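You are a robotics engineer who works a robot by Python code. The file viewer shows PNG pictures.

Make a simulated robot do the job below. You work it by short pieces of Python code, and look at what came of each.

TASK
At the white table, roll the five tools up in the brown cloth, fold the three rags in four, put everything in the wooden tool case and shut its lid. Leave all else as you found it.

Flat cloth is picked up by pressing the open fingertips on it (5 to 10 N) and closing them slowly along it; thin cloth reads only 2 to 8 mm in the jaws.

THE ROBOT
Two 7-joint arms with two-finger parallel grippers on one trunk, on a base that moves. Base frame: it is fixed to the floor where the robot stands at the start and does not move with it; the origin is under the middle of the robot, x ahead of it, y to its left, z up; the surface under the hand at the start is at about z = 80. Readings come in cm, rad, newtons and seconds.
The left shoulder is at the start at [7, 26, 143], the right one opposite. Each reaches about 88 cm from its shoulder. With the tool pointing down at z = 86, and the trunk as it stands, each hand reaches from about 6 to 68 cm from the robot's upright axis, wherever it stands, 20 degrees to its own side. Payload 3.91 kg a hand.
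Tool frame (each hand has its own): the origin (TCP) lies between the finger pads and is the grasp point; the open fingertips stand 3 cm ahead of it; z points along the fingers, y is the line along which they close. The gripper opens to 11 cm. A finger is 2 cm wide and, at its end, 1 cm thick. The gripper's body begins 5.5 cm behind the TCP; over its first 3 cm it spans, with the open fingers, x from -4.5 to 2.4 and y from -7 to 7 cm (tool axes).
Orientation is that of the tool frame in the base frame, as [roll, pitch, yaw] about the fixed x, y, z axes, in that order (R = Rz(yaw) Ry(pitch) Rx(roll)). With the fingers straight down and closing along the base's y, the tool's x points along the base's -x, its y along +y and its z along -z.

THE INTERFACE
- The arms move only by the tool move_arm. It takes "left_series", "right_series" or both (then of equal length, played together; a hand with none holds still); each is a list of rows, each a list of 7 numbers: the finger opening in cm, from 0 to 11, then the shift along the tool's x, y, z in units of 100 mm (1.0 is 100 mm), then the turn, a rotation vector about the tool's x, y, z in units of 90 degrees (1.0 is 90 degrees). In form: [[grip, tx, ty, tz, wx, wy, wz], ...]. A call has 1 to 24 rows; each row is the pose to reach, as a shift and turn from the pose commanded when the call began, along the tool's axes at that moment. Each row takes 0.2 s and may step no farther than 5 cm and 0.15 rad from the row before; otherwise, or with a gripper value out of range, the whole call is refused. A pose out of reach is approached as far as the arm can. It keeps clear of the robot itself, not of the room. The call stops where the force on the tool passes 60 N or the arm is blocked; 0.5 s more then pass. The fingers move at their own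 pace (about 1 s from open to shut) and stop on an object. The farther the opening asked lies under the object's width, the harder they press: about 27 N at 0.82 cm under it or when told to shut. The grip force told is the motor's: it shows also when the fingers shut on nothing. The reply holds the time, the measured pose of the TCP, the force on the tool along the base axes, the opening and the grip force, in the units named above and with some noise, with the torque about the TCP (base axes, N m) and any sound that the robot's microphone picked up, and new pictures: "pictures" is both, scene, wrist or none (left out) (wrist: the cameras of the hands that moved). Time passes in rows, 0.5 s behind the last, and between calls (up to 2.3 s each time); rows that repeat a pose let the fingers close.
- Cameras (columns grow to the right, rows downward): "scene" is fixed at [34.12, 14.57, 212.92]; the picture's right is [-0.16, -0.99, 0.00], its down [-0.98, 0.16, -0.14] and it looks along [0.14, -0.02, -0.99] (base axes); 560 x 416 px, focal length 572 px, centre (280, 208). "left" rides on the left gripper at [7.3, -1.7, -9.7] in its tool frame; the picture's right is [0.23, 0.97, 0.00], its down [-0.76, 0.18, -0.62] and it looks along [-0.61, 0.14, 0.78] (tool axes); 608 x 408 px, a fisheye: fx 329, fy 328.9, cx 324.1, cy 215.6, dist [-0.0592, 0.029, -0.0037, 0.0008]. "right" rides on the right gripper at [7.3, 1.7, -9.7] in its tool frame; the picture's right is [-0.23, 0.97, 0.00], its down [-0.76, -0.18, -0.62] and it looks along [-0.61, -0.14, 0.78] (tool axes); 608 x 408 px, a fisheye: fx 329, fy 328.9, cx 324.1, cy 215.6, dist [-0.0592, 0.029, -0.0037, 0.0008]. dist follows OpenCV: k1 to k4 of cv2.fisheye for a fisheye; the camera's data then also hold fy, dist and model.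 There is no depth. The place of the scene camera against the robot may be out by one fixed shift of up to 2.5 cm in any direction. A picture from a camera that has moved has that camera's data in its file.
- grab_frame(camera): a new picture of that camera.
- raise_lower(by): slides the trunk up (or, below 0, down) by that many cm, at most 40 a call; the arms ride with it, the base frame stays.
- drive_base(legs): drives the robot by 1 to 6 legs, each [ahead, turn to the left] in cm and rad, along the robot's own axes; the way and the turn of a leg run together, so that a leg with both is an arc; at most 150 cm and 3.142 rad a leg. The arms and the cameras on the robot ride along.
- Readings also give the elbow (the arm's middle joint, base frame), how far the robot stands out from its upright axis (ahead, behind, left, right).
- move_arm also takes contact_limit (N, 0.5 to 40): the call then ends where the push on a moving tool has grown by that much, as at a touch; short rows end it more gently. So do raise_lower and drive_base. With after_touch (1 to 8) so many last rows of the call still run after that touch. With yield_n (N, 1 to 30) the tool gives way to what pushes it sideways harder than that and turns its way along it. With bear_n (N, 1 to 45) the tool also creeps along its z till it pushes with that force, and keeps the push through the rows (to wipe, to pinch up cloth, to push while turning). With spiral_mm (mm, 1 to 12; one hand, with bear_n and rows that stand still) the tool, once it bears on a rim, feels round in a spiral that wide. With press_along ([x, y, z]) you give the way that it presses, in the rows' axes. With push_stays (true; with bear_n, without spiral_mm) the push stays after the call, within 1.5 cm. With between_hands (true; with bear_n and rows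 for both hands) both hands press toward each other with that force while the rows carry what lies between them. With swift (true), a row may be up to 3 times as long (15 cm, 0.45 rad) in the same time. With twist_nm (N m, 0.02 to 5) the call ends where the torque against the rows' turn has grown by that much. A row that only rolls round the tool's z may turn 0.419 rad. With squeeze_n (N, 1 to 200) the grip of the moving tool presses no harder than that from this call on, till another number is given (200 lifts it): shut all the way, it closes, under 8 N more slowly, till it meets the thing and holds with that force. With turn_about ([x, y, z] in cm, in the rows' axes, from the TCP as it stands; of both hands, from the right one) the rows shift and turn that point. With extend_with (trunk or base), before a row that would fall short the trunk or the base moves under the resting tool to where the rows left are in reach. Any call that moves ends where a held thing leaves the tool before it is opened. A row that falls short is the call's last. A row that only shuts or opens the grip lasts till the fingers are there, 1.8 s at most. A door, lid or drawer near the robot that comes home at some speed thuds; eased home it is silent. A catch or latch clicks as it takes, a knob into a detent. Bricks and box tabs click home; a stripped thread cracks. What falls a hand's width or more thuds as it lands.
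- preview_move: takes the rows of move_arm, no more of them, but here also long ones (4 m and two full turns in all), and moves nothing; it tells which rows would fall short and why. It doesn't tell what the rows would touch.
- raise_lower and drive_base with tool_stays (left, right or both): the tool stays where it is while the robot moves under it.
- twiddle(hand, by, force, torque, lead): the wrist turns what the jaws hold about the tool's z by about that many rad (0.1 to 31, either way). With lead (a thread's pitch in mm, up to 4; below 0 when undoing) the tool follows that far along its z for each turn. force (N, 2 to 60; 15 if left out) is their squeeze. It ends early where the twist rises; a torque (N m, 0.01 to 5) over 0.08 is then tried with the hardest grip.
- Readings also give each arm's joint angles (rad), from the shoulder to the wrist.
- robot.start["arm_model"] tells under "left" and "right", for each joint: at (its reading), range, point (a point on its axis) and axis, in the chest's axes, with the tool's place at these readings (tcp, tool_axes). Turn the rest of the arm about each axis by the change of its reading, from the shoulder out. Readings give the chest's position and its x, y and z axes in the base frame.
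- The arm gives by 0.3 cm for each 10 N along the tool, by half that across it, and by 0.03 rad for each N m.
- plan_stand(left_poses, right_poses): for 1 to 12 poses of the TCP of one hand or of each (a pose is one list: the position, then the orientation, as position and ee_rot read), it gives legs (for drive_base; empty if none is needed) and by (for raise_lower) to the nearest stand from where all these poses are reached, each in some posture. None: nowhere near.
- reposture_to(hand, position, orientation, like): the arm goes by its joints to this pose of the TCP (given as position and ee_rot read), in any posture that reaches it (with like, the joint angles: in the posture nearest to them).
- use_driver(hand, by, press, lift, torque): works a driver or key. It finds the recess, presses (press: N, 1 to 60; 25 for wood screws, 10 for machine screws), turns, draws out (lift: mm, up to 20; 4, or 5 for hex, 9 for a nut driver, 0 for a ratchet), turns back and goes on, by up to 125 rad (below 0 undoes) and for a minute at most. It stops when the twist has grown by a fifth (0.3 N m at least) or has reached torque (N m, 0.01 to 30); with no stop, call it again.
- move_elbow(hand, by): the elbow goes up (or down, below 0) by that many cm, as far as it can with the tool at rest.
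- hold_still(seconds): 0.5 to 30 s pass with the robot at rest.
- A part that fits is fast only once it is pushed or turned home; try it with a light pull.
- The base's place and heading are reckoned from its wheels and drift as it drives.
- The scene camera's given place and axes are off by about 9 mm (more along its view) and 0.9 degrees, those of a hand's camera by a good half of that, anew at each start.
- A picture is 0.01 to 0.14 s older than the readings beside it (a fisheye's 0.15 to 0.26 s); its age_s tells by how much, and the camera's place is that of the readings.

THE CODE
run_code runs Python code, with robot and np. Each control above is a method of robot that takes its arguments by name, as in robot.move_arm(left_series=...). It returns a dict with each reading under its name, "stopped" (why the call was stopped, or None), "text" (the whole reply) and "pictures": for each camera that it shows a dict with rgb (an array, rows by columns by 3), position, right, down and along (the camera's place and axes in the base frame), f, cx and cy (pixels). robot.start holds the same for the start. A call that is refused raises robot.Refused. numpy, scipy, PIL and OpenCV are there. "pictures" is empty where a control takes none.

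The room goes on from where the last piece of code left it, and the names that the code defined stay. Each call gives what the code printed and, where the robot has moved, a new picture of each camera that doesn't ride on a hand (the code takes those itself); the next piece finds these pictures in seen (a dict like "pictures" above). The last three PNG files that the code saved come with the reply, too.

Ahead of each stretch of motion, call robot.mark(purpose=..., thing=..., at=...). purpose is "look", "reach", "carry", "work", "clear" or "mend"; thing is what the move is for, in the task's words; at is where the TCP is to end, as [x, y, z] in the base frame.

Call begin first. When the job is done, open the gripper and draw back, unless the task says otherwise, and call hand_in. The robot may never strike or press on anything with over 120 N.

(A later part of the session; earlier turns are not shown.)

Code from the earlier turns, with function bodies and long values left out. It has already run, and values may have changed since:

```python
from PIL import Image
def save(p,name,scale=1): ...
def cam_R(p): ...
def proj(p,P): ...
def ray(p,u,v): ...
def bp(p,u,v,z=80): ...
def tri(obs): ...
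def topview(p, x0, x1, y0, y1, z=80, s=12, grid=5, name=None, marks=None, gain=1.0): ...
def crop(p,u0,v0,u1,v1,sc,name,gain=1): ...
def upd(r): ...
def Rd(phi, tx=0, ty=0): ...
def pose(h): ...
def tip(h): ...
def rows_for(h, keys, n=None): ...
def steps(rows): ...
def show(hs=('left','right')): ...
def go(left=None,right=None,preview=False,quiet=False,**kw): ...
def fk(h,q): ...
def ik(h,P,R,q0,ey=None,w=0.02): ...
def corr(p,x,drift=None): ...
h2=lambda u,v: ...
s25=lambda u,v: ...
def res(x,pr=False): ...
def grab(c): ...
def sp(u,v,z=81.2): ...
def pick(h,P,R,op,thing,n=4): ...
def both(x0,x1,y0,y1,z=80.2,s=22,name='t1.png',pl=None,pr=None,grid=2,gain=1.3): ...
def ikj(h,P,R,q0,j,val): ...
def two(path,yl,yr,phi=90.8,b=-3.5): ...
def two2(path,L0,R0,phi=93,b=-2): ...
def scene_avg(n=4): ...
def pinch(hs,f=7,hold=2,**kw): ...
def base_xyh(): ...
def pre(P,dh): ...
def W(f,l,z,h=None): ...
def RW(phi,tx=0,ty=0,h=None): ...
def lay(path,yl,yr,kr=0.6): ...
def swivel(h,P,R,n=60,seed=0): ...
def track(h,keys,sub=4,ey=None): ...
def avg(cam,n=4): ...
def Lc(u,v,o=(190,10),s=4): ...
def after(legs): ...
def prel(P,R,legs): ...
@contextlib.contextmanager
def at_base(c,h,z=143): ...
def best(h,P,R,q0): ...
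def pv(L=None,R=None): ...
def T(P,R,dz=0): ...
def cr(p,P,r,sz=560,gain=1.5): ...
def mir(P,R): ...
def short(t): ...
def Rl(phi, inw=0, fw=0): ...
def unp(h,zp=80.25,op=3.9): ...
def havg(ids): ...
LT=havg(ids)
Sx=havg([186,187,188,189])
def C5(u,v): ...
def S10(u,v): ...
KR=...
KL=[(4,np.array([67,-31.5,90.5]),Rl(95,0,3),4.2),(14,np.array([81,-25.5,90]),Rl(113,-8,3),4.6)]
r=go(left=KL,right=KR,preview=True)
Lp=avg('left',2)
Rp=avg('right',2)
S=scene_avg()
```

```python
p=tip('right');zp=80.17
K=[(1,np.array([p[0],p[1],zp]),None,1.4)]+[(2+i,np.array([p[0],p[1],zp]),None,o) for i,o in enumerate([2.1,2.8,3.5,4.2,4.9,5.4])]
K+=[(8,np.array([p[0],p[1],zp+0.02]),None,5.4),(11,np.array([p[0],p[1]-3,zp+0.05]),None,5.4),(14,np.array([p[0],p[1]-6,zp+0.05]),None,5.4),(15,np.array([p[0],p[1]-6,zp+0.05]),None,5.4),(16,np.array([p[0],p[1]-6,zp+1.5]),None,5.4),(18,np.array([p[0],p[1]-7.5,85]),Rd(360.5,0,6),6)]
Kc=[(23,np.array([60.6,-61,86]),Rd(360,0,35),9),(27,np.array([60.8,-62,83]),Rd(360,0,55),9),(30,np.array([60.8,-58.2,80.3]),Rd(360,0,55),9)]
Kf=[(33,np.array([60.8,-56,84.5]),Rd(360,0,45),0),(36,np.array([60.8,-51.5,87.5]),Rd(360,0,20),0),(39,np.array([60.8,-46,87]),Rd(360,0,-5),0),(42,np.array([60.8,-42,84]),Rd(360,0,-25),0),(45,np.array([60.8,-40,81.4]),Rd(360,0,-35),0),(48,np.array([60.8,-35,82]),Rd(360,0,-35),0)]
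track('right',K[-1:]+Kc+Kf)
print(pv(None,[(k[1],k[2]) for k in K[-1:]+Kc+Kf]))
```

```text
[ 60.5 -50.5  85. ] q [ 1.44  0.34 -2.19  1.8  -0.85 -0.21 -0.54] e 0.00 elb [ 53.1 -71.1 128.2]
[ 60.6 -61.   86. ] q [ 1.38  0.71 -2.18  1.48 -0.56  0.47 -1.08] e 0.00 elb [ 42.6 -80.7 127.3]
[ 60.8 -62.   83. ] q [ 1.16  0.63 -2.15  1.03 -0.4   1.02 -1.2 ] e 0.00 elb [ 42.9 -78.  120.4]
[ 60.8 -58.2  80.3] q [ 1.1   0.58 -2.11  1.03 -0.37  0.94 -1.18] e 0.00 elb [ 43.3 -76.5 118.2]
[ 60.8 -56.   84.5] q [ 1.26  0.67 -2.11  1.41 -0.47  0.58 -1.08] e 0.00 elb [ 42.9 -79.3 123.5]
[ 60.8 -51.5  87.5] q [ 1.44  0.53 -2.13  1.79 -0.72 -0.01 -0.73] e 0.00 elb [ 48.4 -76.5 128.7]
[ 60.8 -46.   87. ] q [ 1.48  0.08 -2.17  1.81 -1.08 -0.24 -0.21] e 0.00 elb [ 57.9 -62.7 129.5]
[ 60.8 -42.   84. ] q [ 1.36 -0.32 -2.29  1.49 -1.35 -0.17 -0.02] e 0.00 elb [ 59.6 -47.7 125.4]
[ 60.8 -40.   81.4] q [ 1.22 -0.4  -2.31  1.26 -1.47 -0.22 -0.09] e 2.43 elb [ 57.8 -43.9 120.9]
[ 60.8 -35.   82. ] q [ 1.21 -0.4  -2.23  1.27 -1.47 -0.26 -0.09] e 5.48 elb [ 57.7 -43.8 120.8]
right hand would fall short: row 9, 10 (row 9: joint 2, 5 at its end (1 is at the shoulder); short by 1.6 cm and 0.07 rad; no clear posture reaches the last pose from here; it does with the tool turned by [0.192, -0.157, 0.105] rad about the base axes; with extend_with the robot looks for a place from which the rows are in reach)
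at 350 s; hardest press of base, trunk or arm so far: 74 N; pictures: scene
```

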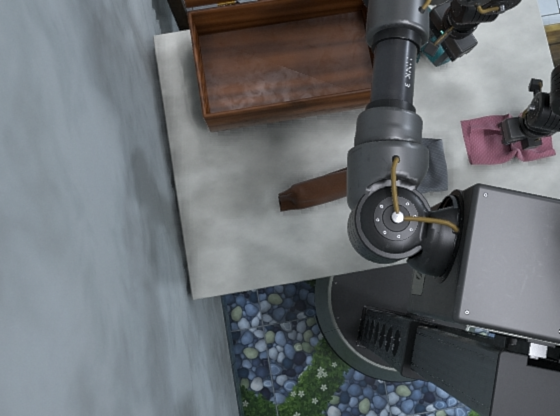

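```python
robot.mark(purpose='mend',thing='pink rag',at=[p[0],p[1]-6,83.2])
go(right=K)
Rp=avg('right',2);Lp=avg('left',2)
topview(Rp,50,70,-66,-32,z=80.3,s=22,grid=2,name='t1.png',marks=[tip('right')],gain=1.5);save(Rp,'r.png',1.5);crop(Lp,0,40,140,300,4,'l.png',1.6)
```

```text
t 355.6 18 rows; stopped: None ["right joints allow a turn about the tool's z of: [3.665, -2.618]", 'hardest press of base, trunk or arm so far: 74 N', 'stops so far: 1'] wall 13s
right tip [ 60.41 -50.52  84.8 ] F [0.2, 0.2, -0.5] open 6.03 grip 0.0 q [ 1.4   0.36 -2.12  1.8  -0.92 -0.23 -0.56] elb [52.5, -71.6, 126.9]
at 356 s; hardest press of base, trunk or arm so far: 74 N; pictures: scene, t1.png, r.png, l.png
```

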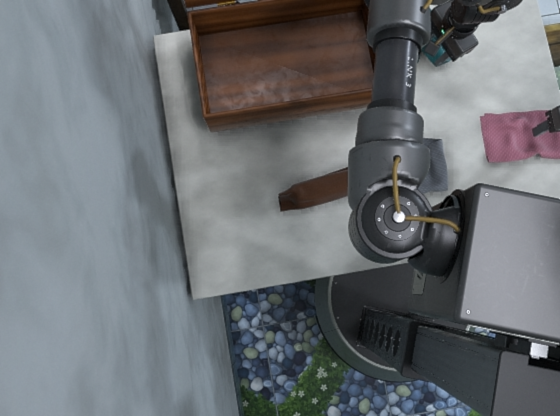

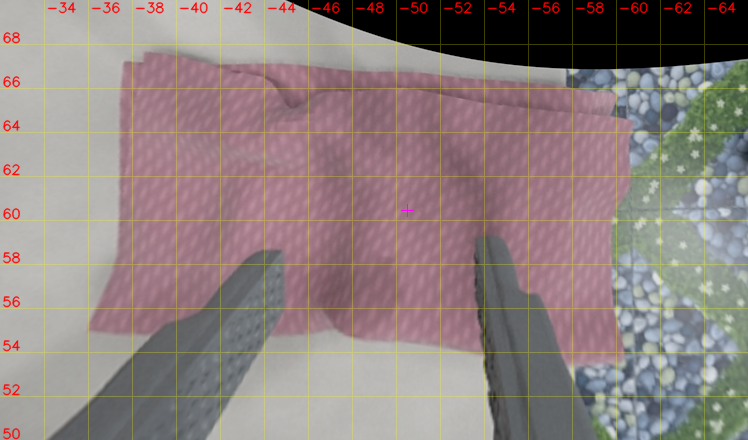

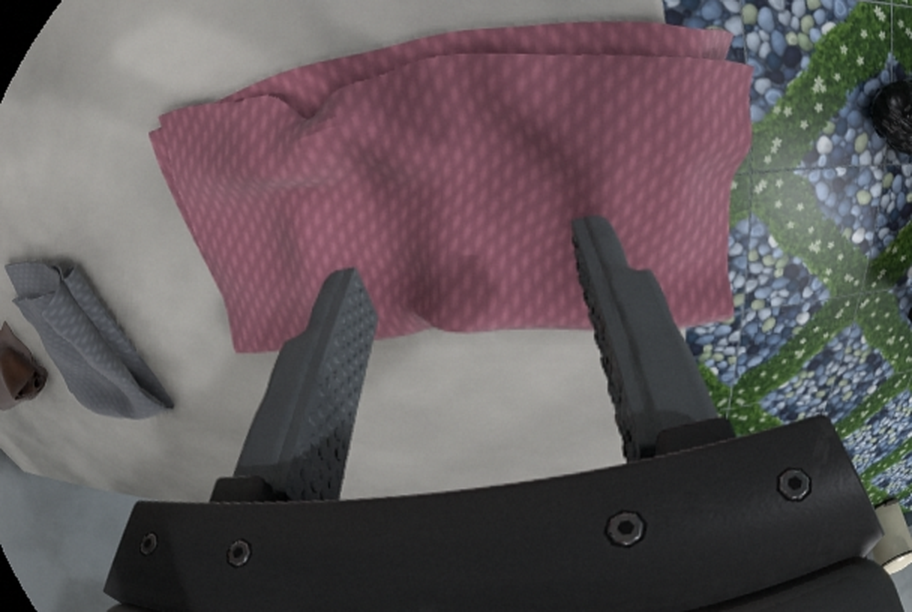

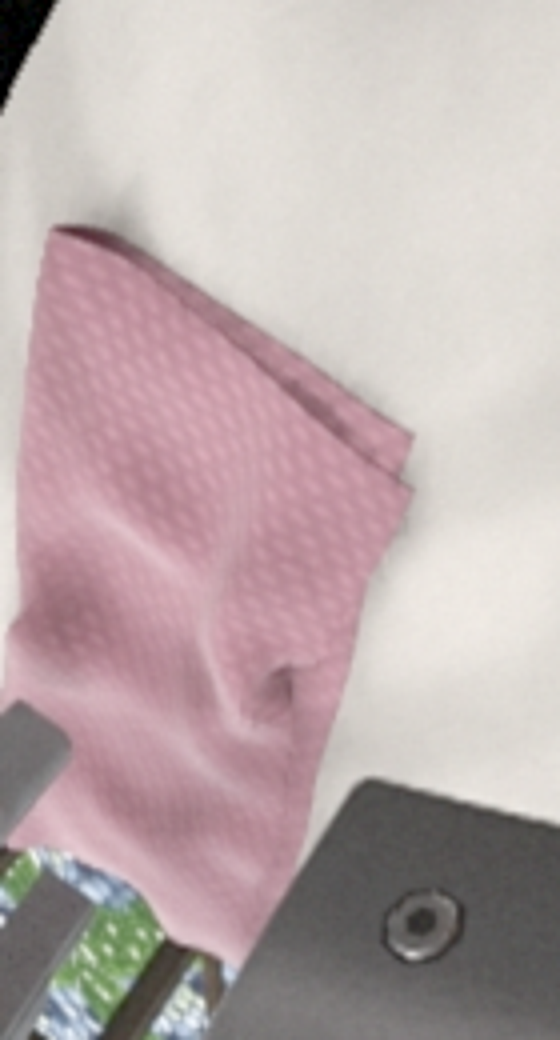

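```python
K=[(4,np.array([60.2,-57.5,87.3]),Rd(360,0,28),8),(7,np.array([60,-62,86]),Rd(360,0,48),9),(10,np.array([60,-62.6,83]),Rd(360,0,56),9)]
r=go(right=K,preview=True)
if 'every row is in reach' in r['text']:
    robot.mark(purpose='reach',thing='pink rag',at=[60,-65,84.7])
    go(right=K)
    Rq=avg('right',3);Lq=avg('left',2);save(Rq,'r.png',1.5);crop(Lq,0,40,140,300,4,'l.png',1.6);print(Rq['position'])
```

```text
10 rows [(np.float64(2.37), np.float64(0.13))] every row is in reach
t 358.2 10 rows; stopped: None ["right joints allow a turn about the tool's z of: [5.236, -2.269]", 'hardest press of base, trunk or arm so far: 74 N', 'stops so far: 1'] wall 2s
right tip [ 59.93 -62.68  82.99] F [0.6, 0.7, -0.1] open 9.02 grip 0.1 q [ 1.13  0.65 -2.08  1.   -0.51  1.04 -1.31] elb [42.2, -78.3, 119.8]
[ 67.1  -73.47  88.  ]
at 358 s; hardest press of base, trunk or arm so far: 74 N; pictures: scene, r.png, l.png
```

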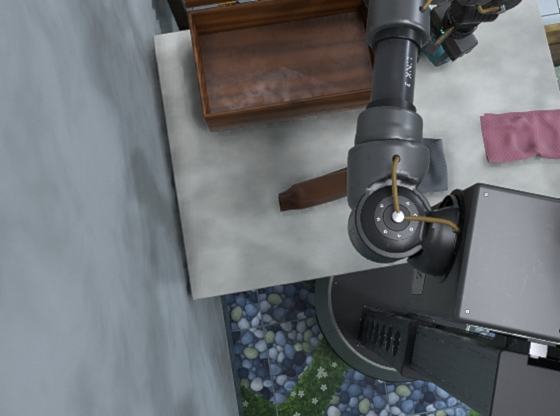

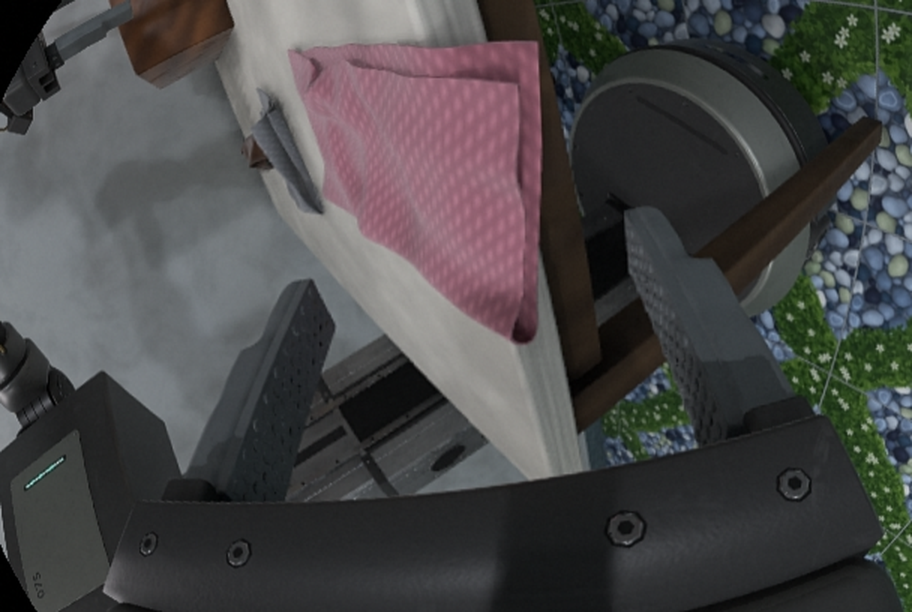

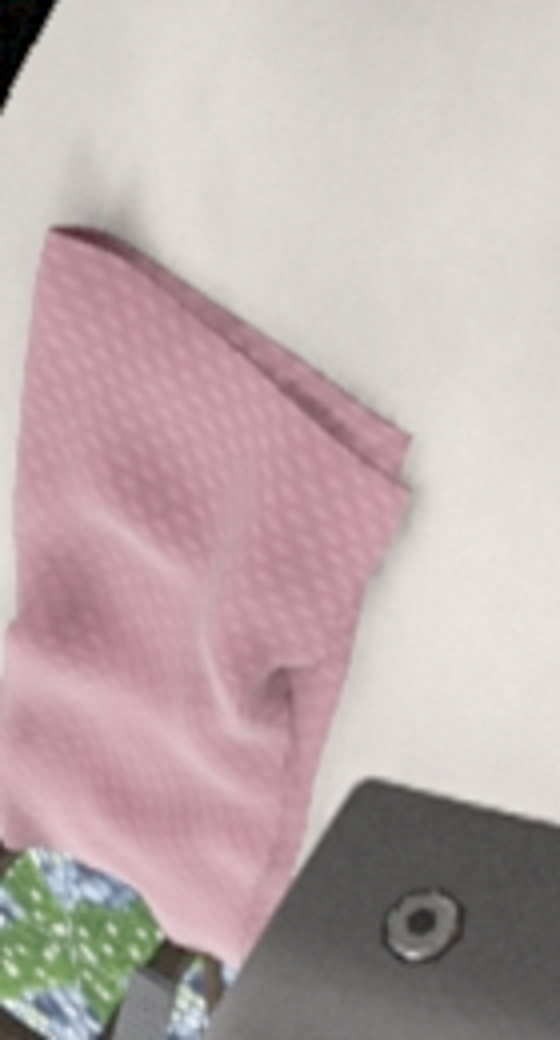

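```python
f=1/1.5
for nm,a,b in [('B',(538,41),(730,31)),('T',(518,83),(752,67)),('crease',(522,342),(732,318))]:
    print(nm,tri([(Rq,a[0]*f,a[1]*f),(Rp,b[0]*f,b[1]*f)]))
print('edge from above',[bp(Rp,u*f,v*f,z) for u,v in [(662,5),(690,335)] for z in (80,79)])
def bpy(p,u,v,y):
    a=bp(p,u,v,70.);c=np.array(p['position']);d=a-c;return c+d*(y-c[1])/d[1]
for u,v in [(483,20),(445,20),(548,280),(583,470),(548,470)]: print((u,v),bpy(Rq,u*f,v*f,-57.9))
crop(Rq,260,0,420,260,4,'r.png',1.5)
```

```text
B (array([ 65.37, -61.09,  77.68]), [np.float64(0.06), np.float64(0.06)])
T (array([ 64.2 , -61.35,  79.02]), [np.float64(0.0), np.float64(0.0)])
crease (array([ 53.86, -60.21,  80.51]), [np.float64(0.12), np.float64(0.12)])
edge from above [array([ 66.66, -57.8 ,  80.  ]), array([ 66.6 , -58.07,  79.  ]), array([ 52.57, -58.47,  80.  ]), array([ 51.64, -58.77,  79.  ])]
(483, 20) [ 66.24 -57.9   77.37]
(445, 20) [ 66.6  -57.9   78.92]
(548, 280) [ 54.1  -57.9   76.98]
(583, 470) [ 37.68 -57.9   76.64]
(548, 470) [ 40.76 -57.9   79.39]
at 358 s; hardest press of base, trunk or arm so far: 74 N; pictures: r.png
```

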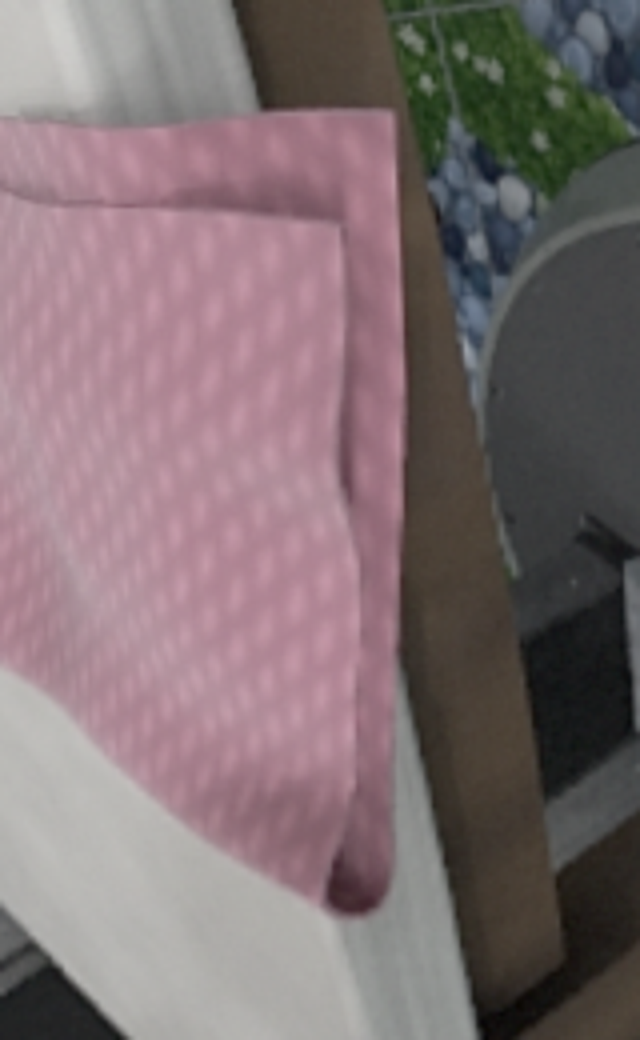

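```python
Rc=Rd(360,0,56);u=np.array([0,np.cos(np.radians(56)),np.sin(np.radians(56))])
def low(y,z,g,x=60.0): return np.array([x,y,z])+u*g/2
K=[(3,low(-62.8,76.6,7),Rc,7),(6,low(-59.15,76.4,7),Rc,7),(7,low(-59.1,77.0,7),Rc,7),(10,low(-59.1,80.9,7),Rc,7),(13,low(-56.9,81.4,7),Rc,7)]
r=go(right=K,preview=True)
if 'every row is in reach' in r['text']:
    robot.mark(purpose='reach',thing='pink rag',at=[60,-57.5,86])
    go(right=K)
    Rq=avg('right',2);save(Rq,'r.png',1.5)
```

```text
13 rows [(np.float64(1.64), np.float64(0.002))] every row is in reach
t 361.3 13 rows; stopped: None ["right joints allow a turn about the tool's z of: [4.712, -2.269]", 'hardest press of base, trunk or arm so far: 74 N', 'stops so far: 1'] wall 4s
right tip [ 60.02 -54.88  84.25] F [0.7, 0.5, -0.5] open 7.02 grip 0.1 q [ 1.12  0.68 -1.96  1.29 -0.52  0.77 -1.2 ] elb [41.3, -78.9, 119.9]
at 361 s; hardest press of base, trunk or arm so far: 74 N; pictures: scene, r.png
```

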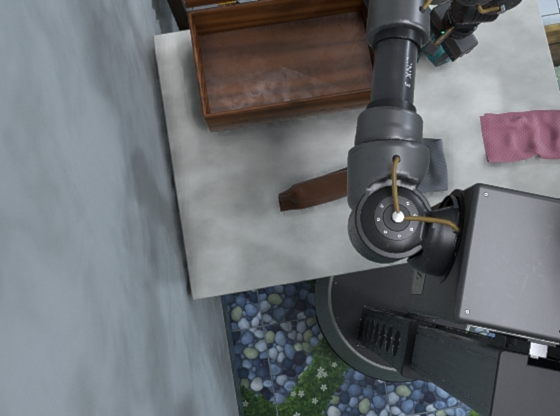

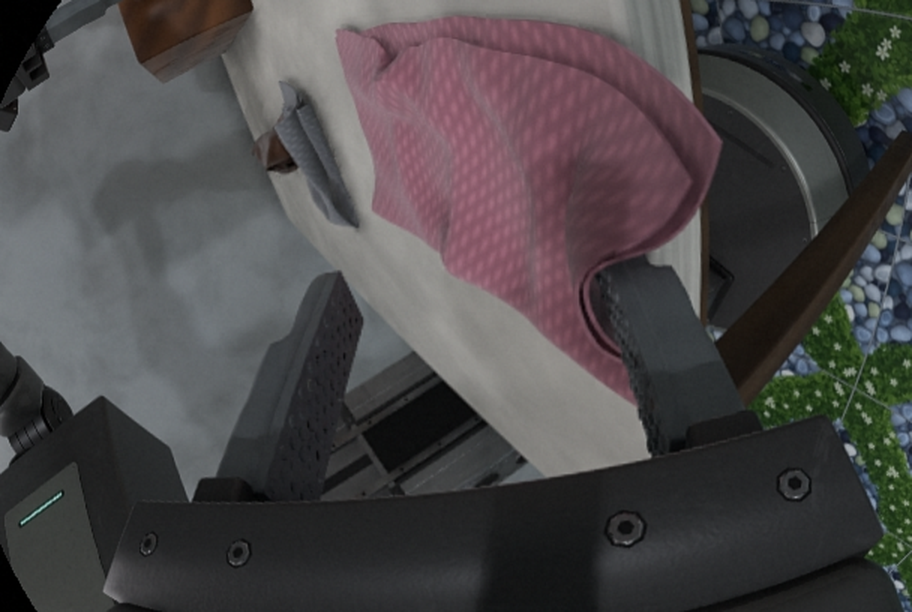

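```python
K=[(1,low(-56.85,81.5,5.6),Rc,5.6),(2,low(-56.8,81.5,4.2),Rc,4.2),(3,low(-56.8,81.5,2.8),Rc,2.8),(4,low(-56.8,81.5,1.4),Rc,1.4),(5,low(-56.8,81.6,0.5),Rc,0),(6,None,None,0)]
robot.mark(purpose='reach',thing='pink rag',at=[60,-59.2,83.5])
go(right=K)
Rq=avg('right',2);save(Rq,'r.png',1.5);Lq=avg('left',2);crop(Lq,0,40,140,300,4,'l.png',1.6)
S=scene_avg()
print([bp(S,u_,v_,80.3) for u_,v_ in [(480.5,116),(484,113),(487.5,162.5)]])
crop(S,460,95,560,180,8,'s.png',1.4)
```

```text
t 362.8 6 rows; stopped: None ["right joints allow a turn about the tool's z of: [4.887, -2.269]", 'hardest press of base, trunk or arm so far: 74 N', 'stops so far: 1'] wall 3s
right tip [ 60.   -56.71  81.82] F [0.7, 0.8, -0.5] open 0.27 grip 27.4 q [ 1.08  0.64 -1.99  1.14 -0.5   0.87 -1.25] elb [42.1, -77.7, 118.4]
[array([ 66.91, -37.69,  80.3 ]), array([ 67.5 , -38.66,  80.3 ]), array([ 55.56, -37.04,  80.3 ])]
at 363 s; hardest press of base, trunk or arm so far: 74 N; pictures: scene, r.png, l.png, s.png
```

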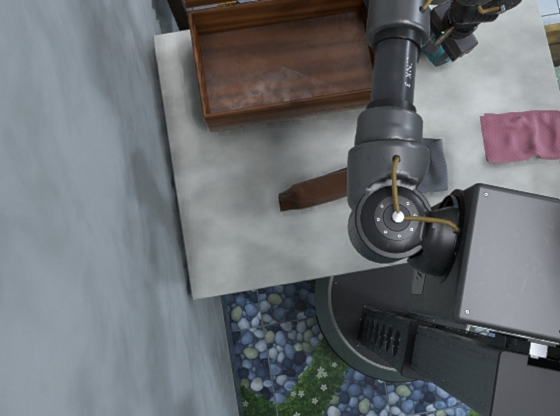

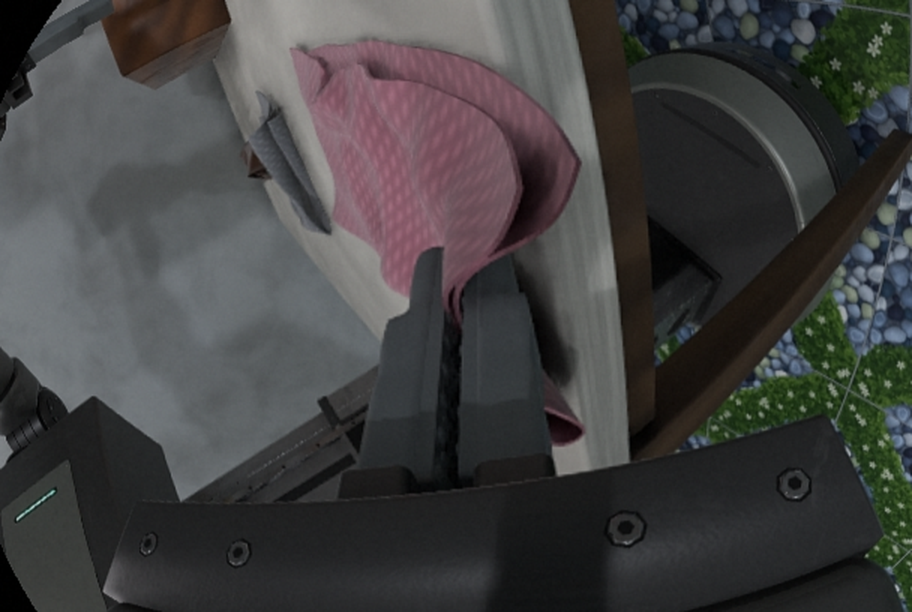

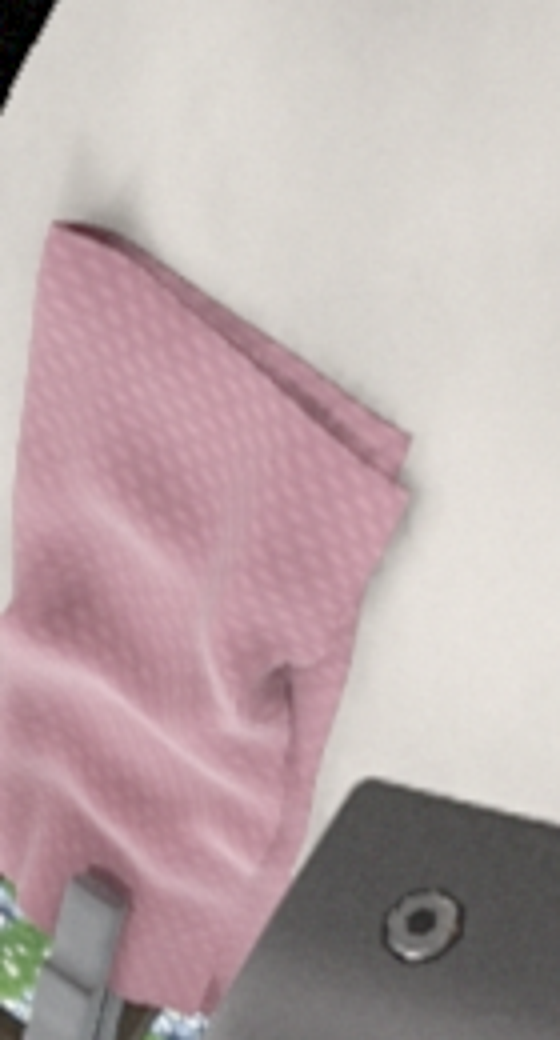

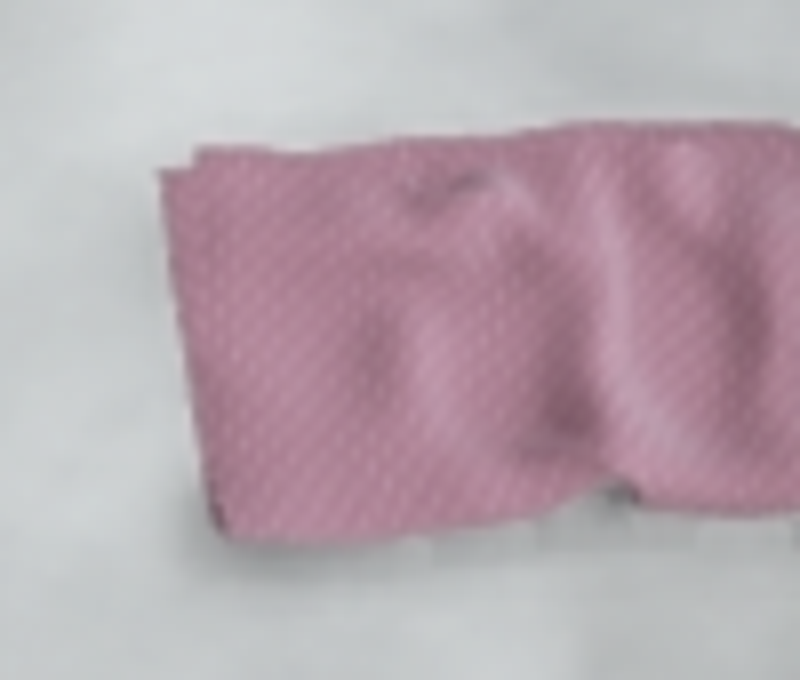

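```python
K=[(3,np.array([60.1,-55.4,85.5]),Rd(360,0,44),0),(6,np.array([60.4,-51.5,88.2]),Rd(360,0,24),0),(9,np.array([60.8,-46.5,88.1]),Rd(361,0,3),0),(12,np.array([61.1,-42,85.3]),Rd(362,3,-14),0),(15,np.array([61.2,-39.6,82.0]),Rd(362,5,-21),0)]
Kr=K+[(17,None,None,1.8),(21,np.array([61.2,-35.5,82.0]),Rd(362,7,-14),1.8)]
print(pv(None,[(k[1],k[2]) for k in Kr if k[1] is not None]))
r=go(right=K,preview=True)
if 'every row is in reach' in r['text']:
    robot.mark(purpose='work',thing='pink rag',at=[61,-38.5,84.8])
    go(right=K)
    Rq=avg('right',2);save(Rq,'r.png',1.5);Lq=avg('left',2);crop(Lq,0,40,140,300,4,'l.png',1.6)
    S=scene_avg();crop(S,460,95,560,180,8,'s.png',1.4)
```

```text
every row is in reach
15 rows [(np.float64(2.22), np.float64(0.126))] every row is in reach
t 366.2 15 rows; stopped: None ["right joints allow a turn about the tool's z of: [2.967, -2.967]", 'hardest press of base, trunk or arm so far: 74 N', 'stops so far: 1'] wall 11s
right tip [ 61.17 -39.51  82.02] F [0.0, -0.4, 0.2] open 0.27 grip 27.4 q [ 1.29 -0.29 -2.23  1.49 -1.35 -0.33 -0.04] elb [59.0, -48.2, 122.9]
at 366 s; hardest press of base, trunk or arm so far: 74 N; pictures: scene, r.png, l.png, s.png
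```

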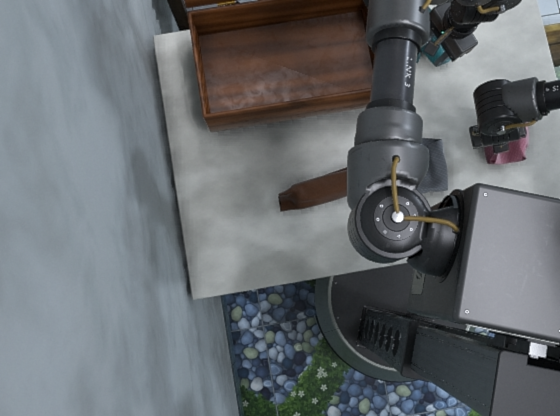

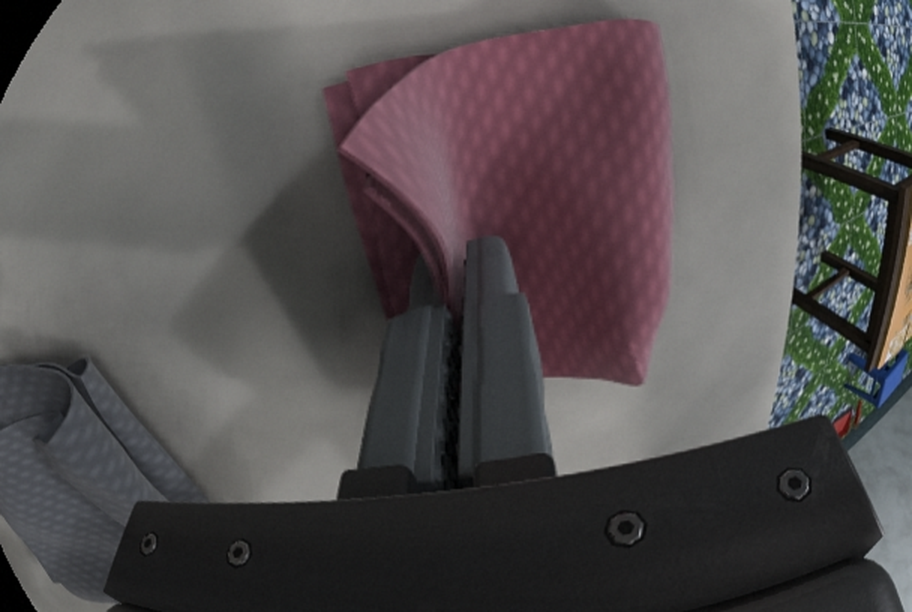

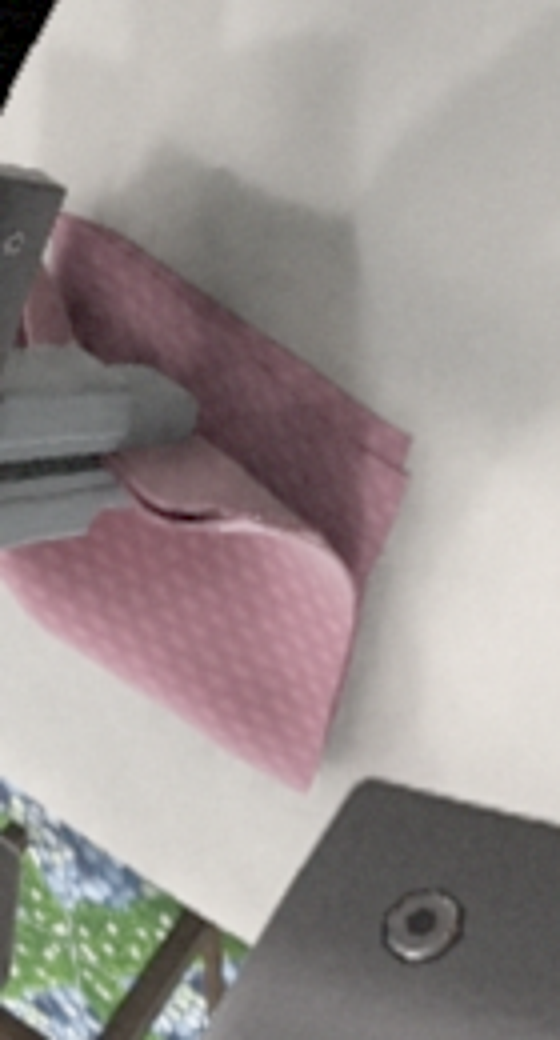

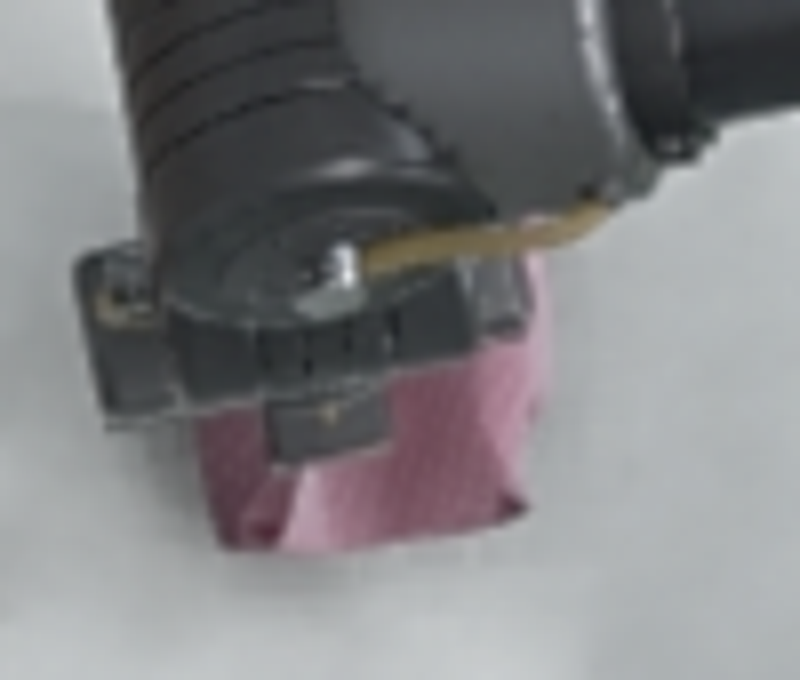

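```python
K=[(1,np.array([61.2,-39.2,82.0]),Rd(362,5,-19),1.5),(2,np.array([61.2,-38.6,82.0]),Rd(362,5,-16),2.4),(5,np.array([61.2,-35.6,81.5]),Rd(362,5,-9),2.4),(7,np.array([61.3,-34.0,81.5]),Rd(362,5,-5),2.4),(9,np.array([62,-34,85]),Rd(362,4,0),3),(12,np.array([64,-39,90]),Rd(360,3,3),4.4)]
r=go(right=K,preview=True)
if 'every row is in reach' in r['text']:
    robot.mark(purpose='clear',thing='pink rag',at=[64,-39,93])
    go(right=K)
    Rq=avg('right',2);save(Rq,'r.png',1.5);Lq=avg('left',3);save(Lq,'l.png',1.5)
    topview(Rq,48,72,-56,-30,z=80.6,s=22,grid=2,name='t1.png',gain=1.5)
```

```text
12 rows [(np.float64(3.09), np.float64(0.052))] every row is in reach
t 369.2 12 rows; stopped: None ["right joints allow a turn about the tool's z of: [3.316, -2.967]", 'hardest press of base, trunk or arm so far: 74 N', 'stops so far: 1'] wall 5s
right tip [ 64.02 -38.96  90.03] F [-0.4, 0.0, -0.2] open 4.45 grip 0.1 q [ 1.47  0.05 -2.01  1.78 -1.09 -0.23 -0.23] elb [58.4, -61.4, 129.5]
at 369 s; hardest press of base, trunk or arm so far: 74 N; pictures: scene, r.png, l.png, t1.png
```

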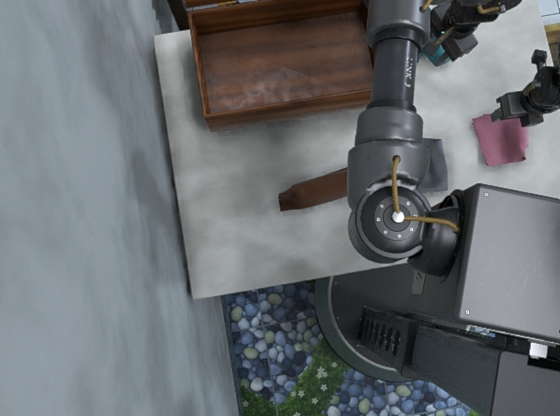

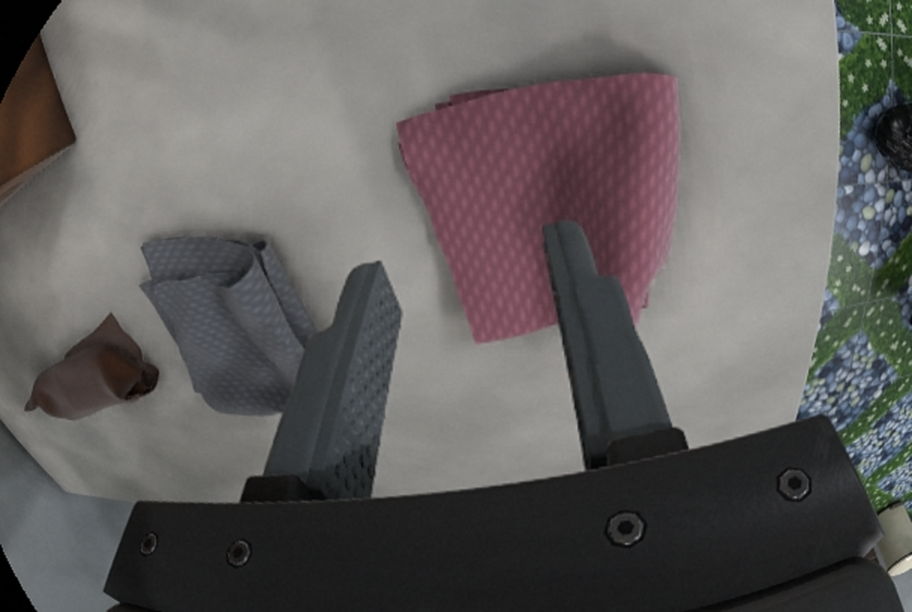

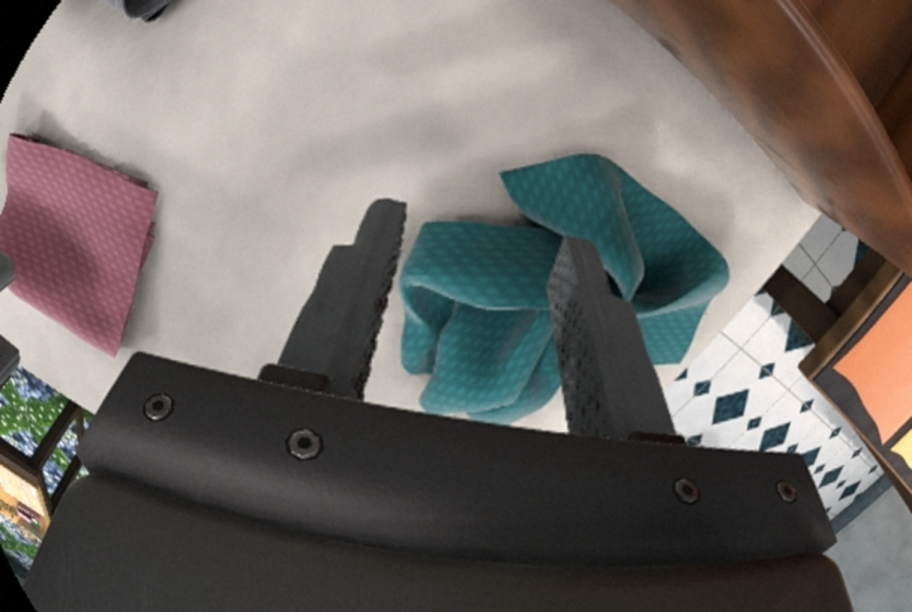

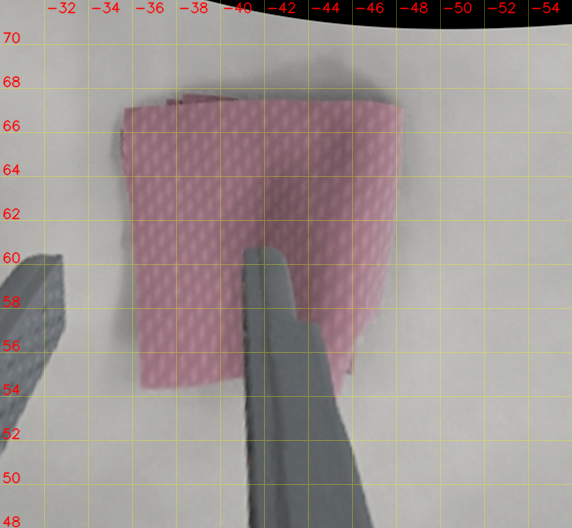

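```python
LT3=Lq;print(LT3['position'])
crop(LT3,300,80,500,260,5,'l.png',1.8)
def C3(u,v): return (300+(u+.5)/5-.5,80+(v+.5)/5-.5)
print('c1',tri([(LT3,500*f,173*f),(LT,*C5(525,68)),(Sx,*S10(328,632))]))
print('bend',tri([(LT3,595*f,155*f),(LT,*C5(780,85)),(Sx,*S10(165,525))]))
print('redge',tri([(LT3,533*f,220*f),(LT,*C5(590,240)),(Sx,*S10(345,510))]))
print('apex',tri([(LT3,632*f,298*f),(LT,*C5(865,572)),(Sx,*S10(330,268))]))
print('c2?',tri([(LT3,424*f,222*f),(LT,*C5(258,178)),(Sx,*S10(515,662))]))
print('c4',tri([(LT3,683*f,363*f),(LT,*C5(825,782))]))
```

```text
[ 76.84 -21.2  103.26]
c1 (array([ 82.28, -25.03,  80.63]), [np.float64(0.25), np.float64(0.1), np.float64(0.22)])
bend (array([ 85.33, -21.56,  80.83]), [np.float64(0.28), np.float64(0.26), np.float64(0.23)])
redge (array([ 85.05, -25.94,  80.91]), [np.float64(0.17), np.float64(0.12), np.float64(0.18)])
apex (array([ 89.51, -25.47,  85.15]), [np.float64(0.32), np.float64(0.18), np.float64(0.21)])
c2? (array([ 80.9 , -29.35,  80.28]), [np.float64(0.24), np.float64(0.05), np.float64(0.29)])
c4 (array([100.02, -27.66,  79.98]), [np.float64(0.07), np.float64(0.07)])
at 369 s; hardest press of base, trunk or arm so far: 74 N; pictures: l.png
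```

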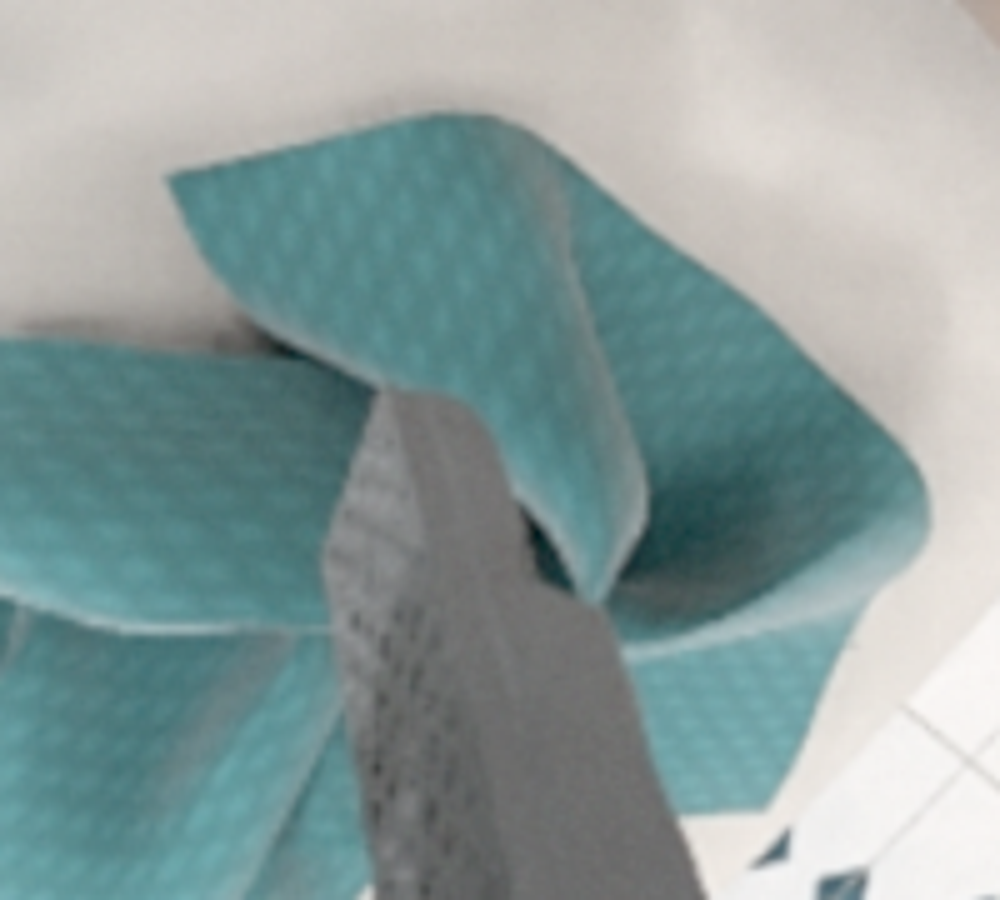

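```python
RL=Rl(105,-8);c=np.array([84.25,-24.5,80.55])
print('cam',c-3*RL[:,2]+RL@np.array([7.3,-1.7,-9.7]),'housing',[np.round(c-3*RL[:,2]+RL@np.array([2.4,s_*7,-5.5]),1) for s_ in(1,-1)])
print('wall',[np.round(bp(LT3,u_*f,v_*f,z_),1) for u_,v_,z_ in [(640,20,80),(730,120,80),(810,208,80),(790,10,92.1),(850,100,92.1),(905,200,92.1)]])
K=[(3,c+[-0.8,-0.3,3.5],RL,4.4),(6,c,RL,4.4)]
r=go(left=K,preview=True)
if 'every row is in reach' in r['text']:
    robot.mark(purpose='reach',thing='teal rag',at=list(c-3*RL[:,2]))
    go(left=K)
    Lq=avg('left',2);save(Lq,'l.png',1.5)
```

```text
cam [ 81.19 -19.66  94.14] housing [array([ 90.7, -21.5,  89.3]), array([ 77.2, -25.2,  89.3])]
wall [array([ 83.2, -14.4,  80. ]), array([ 90.5, -14.8,  80. ]), array([ 99.2, -14.2,  80. ]), array([ 82.7, -14.4,  92.1]), array([ 86.2, -14.4,  92.1]), array([ 91.1, -14.3,  92.1])]
6 rows [(np.float64(2.49), np.float64(0.065))] every row is in reach
t 371.6 6 rows; stopped: None ["left joints allow a turn about the tool's z of: [4.712, -1.92]", 'hardest press of base, trunk or arm so far: 74 N', 'stops so far: 1'] wall 3s
left tip [ 84.2  -24.46  80.66] F [0.3, 0.3, 0.0] open 4.53 grip 0.0 q [ 1.34  0.08 -2.24  0.96 -1.02  0.18  1.62] elb [75.1, -12.5, 124.2]
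at 372 s; hardest press of base, trunk or arm so far: 74 N; pictures: scene, l.png
```

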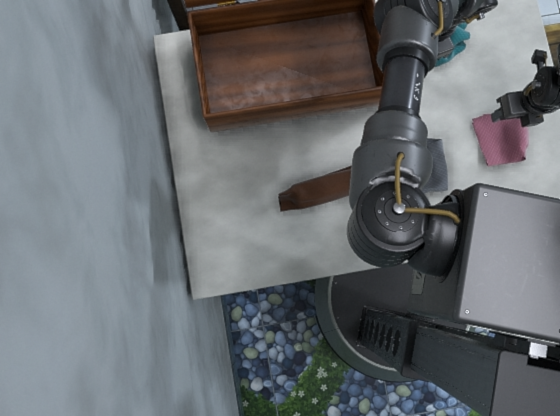

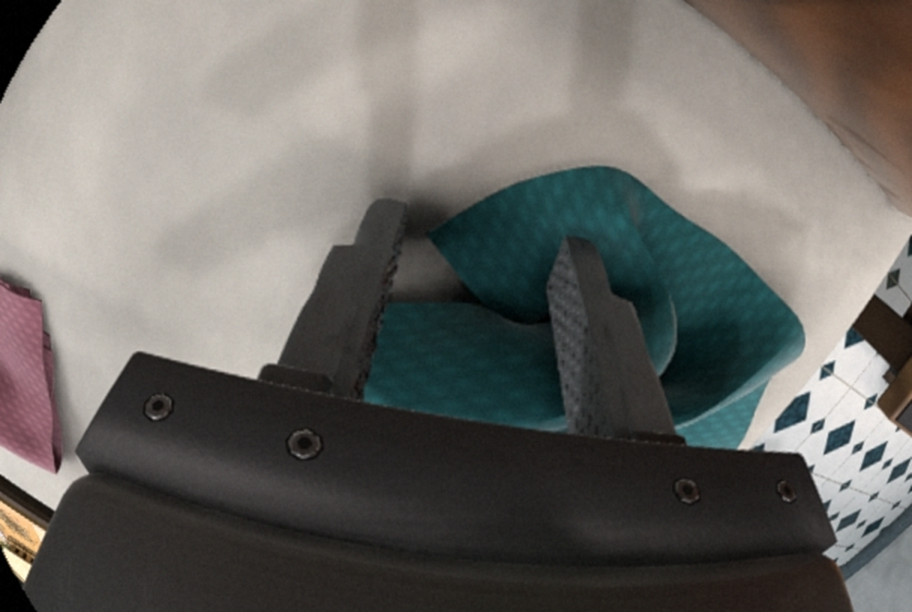

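```python
pinch(['left'],f=7,hold=2)
Lq=avg('left',2);save(Lq,'l.png',1.5)
```

```text
t 375.8 None [] wall 9
left tip [ 84.23 -24.45  80.28] F [0.5, -0.2, 6.4] open 0.19 grip 27.0 q [ 1.33  0.08 -2.23  0.95 -1.01  0.17  1.61] elb [75.1, -12.3, 123.9]
at 376 s; hardest press of base, trunk or arm so far: 74 N; pictures: scene, l.png
```

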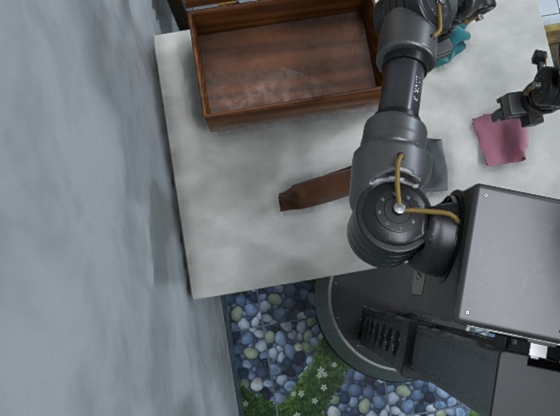

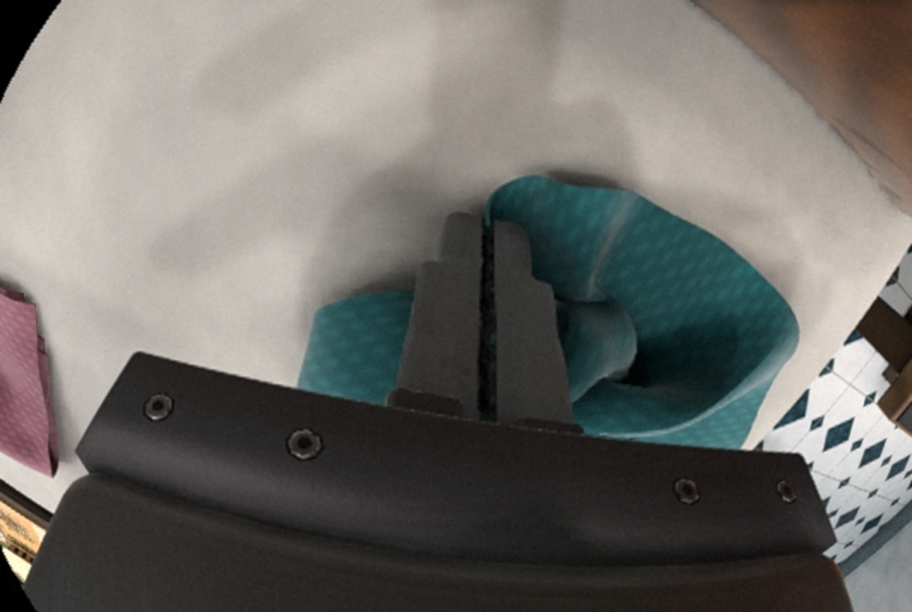

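```python
a=tip('left')
KL=[(1,a+[-0.3,0,1.3],None,0),(4,np.array([79,-23.3,85]),Rl(98,-6,6),0),(8,np.array([71.5,-21.5,87]),Rl(85,-3,14),0),(12,np.array([65,-20,88]),Rl(75,0,20),0)]
KR=[(8,np.array([68,-45,92]),Rd(350,3,3),4.4),(12,None,None,4.4)]
r=go(left=KL,right=KR,preview=True)
if 'every row is in reach' in r['text']:
    robot.mark(purpose='work',thing='teal rag',at=[64,-20,91])
    go(left=KL,right=KR)
    Lq=avg('left',3);save(Lq,'l.png',1.5);S=scene_avg();crop(S,370,0,500,130,7,'s.png',1.6);Rq=avg('right',2);save(Rq,'r.png',1.5)
```

```text
12 rows [(np.float64(2.43), np.float64(0.072)), (np.float64(1.27), np.float64(0.031))] every row is in reach
t 378.7 12 rows; stopped: None ["left joints allow a turn about the tool's z of: [5.411, -0.524]", "right joints allow a turn about the tool's z of: [3.316, -2.967]", 'hardest press of base, trunk or arm so far: 74 N', 'stops so far: 1'] wall 8s
left tip [ 64.98 -19.88  87.72] F [-0.5, -0.4, 0.0] open 0.19 grip 26.6 q [ 1.44  0.01 -2.34  2.19 -1.33 -0.74  2.37] elb [75.0, -14.9, 127.5]
right tip [ 68.06 -44.94  91.92] F [0.0, -0.1, 0.0] open 4.45 grip 0.0 q [ 1.51  0.17 -1.98  1.68 -1.09 -0.13 -0.25] elb [57.0, -65.4, 131.2]
at 379 s; hardest press of base, trunk or arm so far: 74 N; pictures: scene, l.png, s.png, r.png
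```

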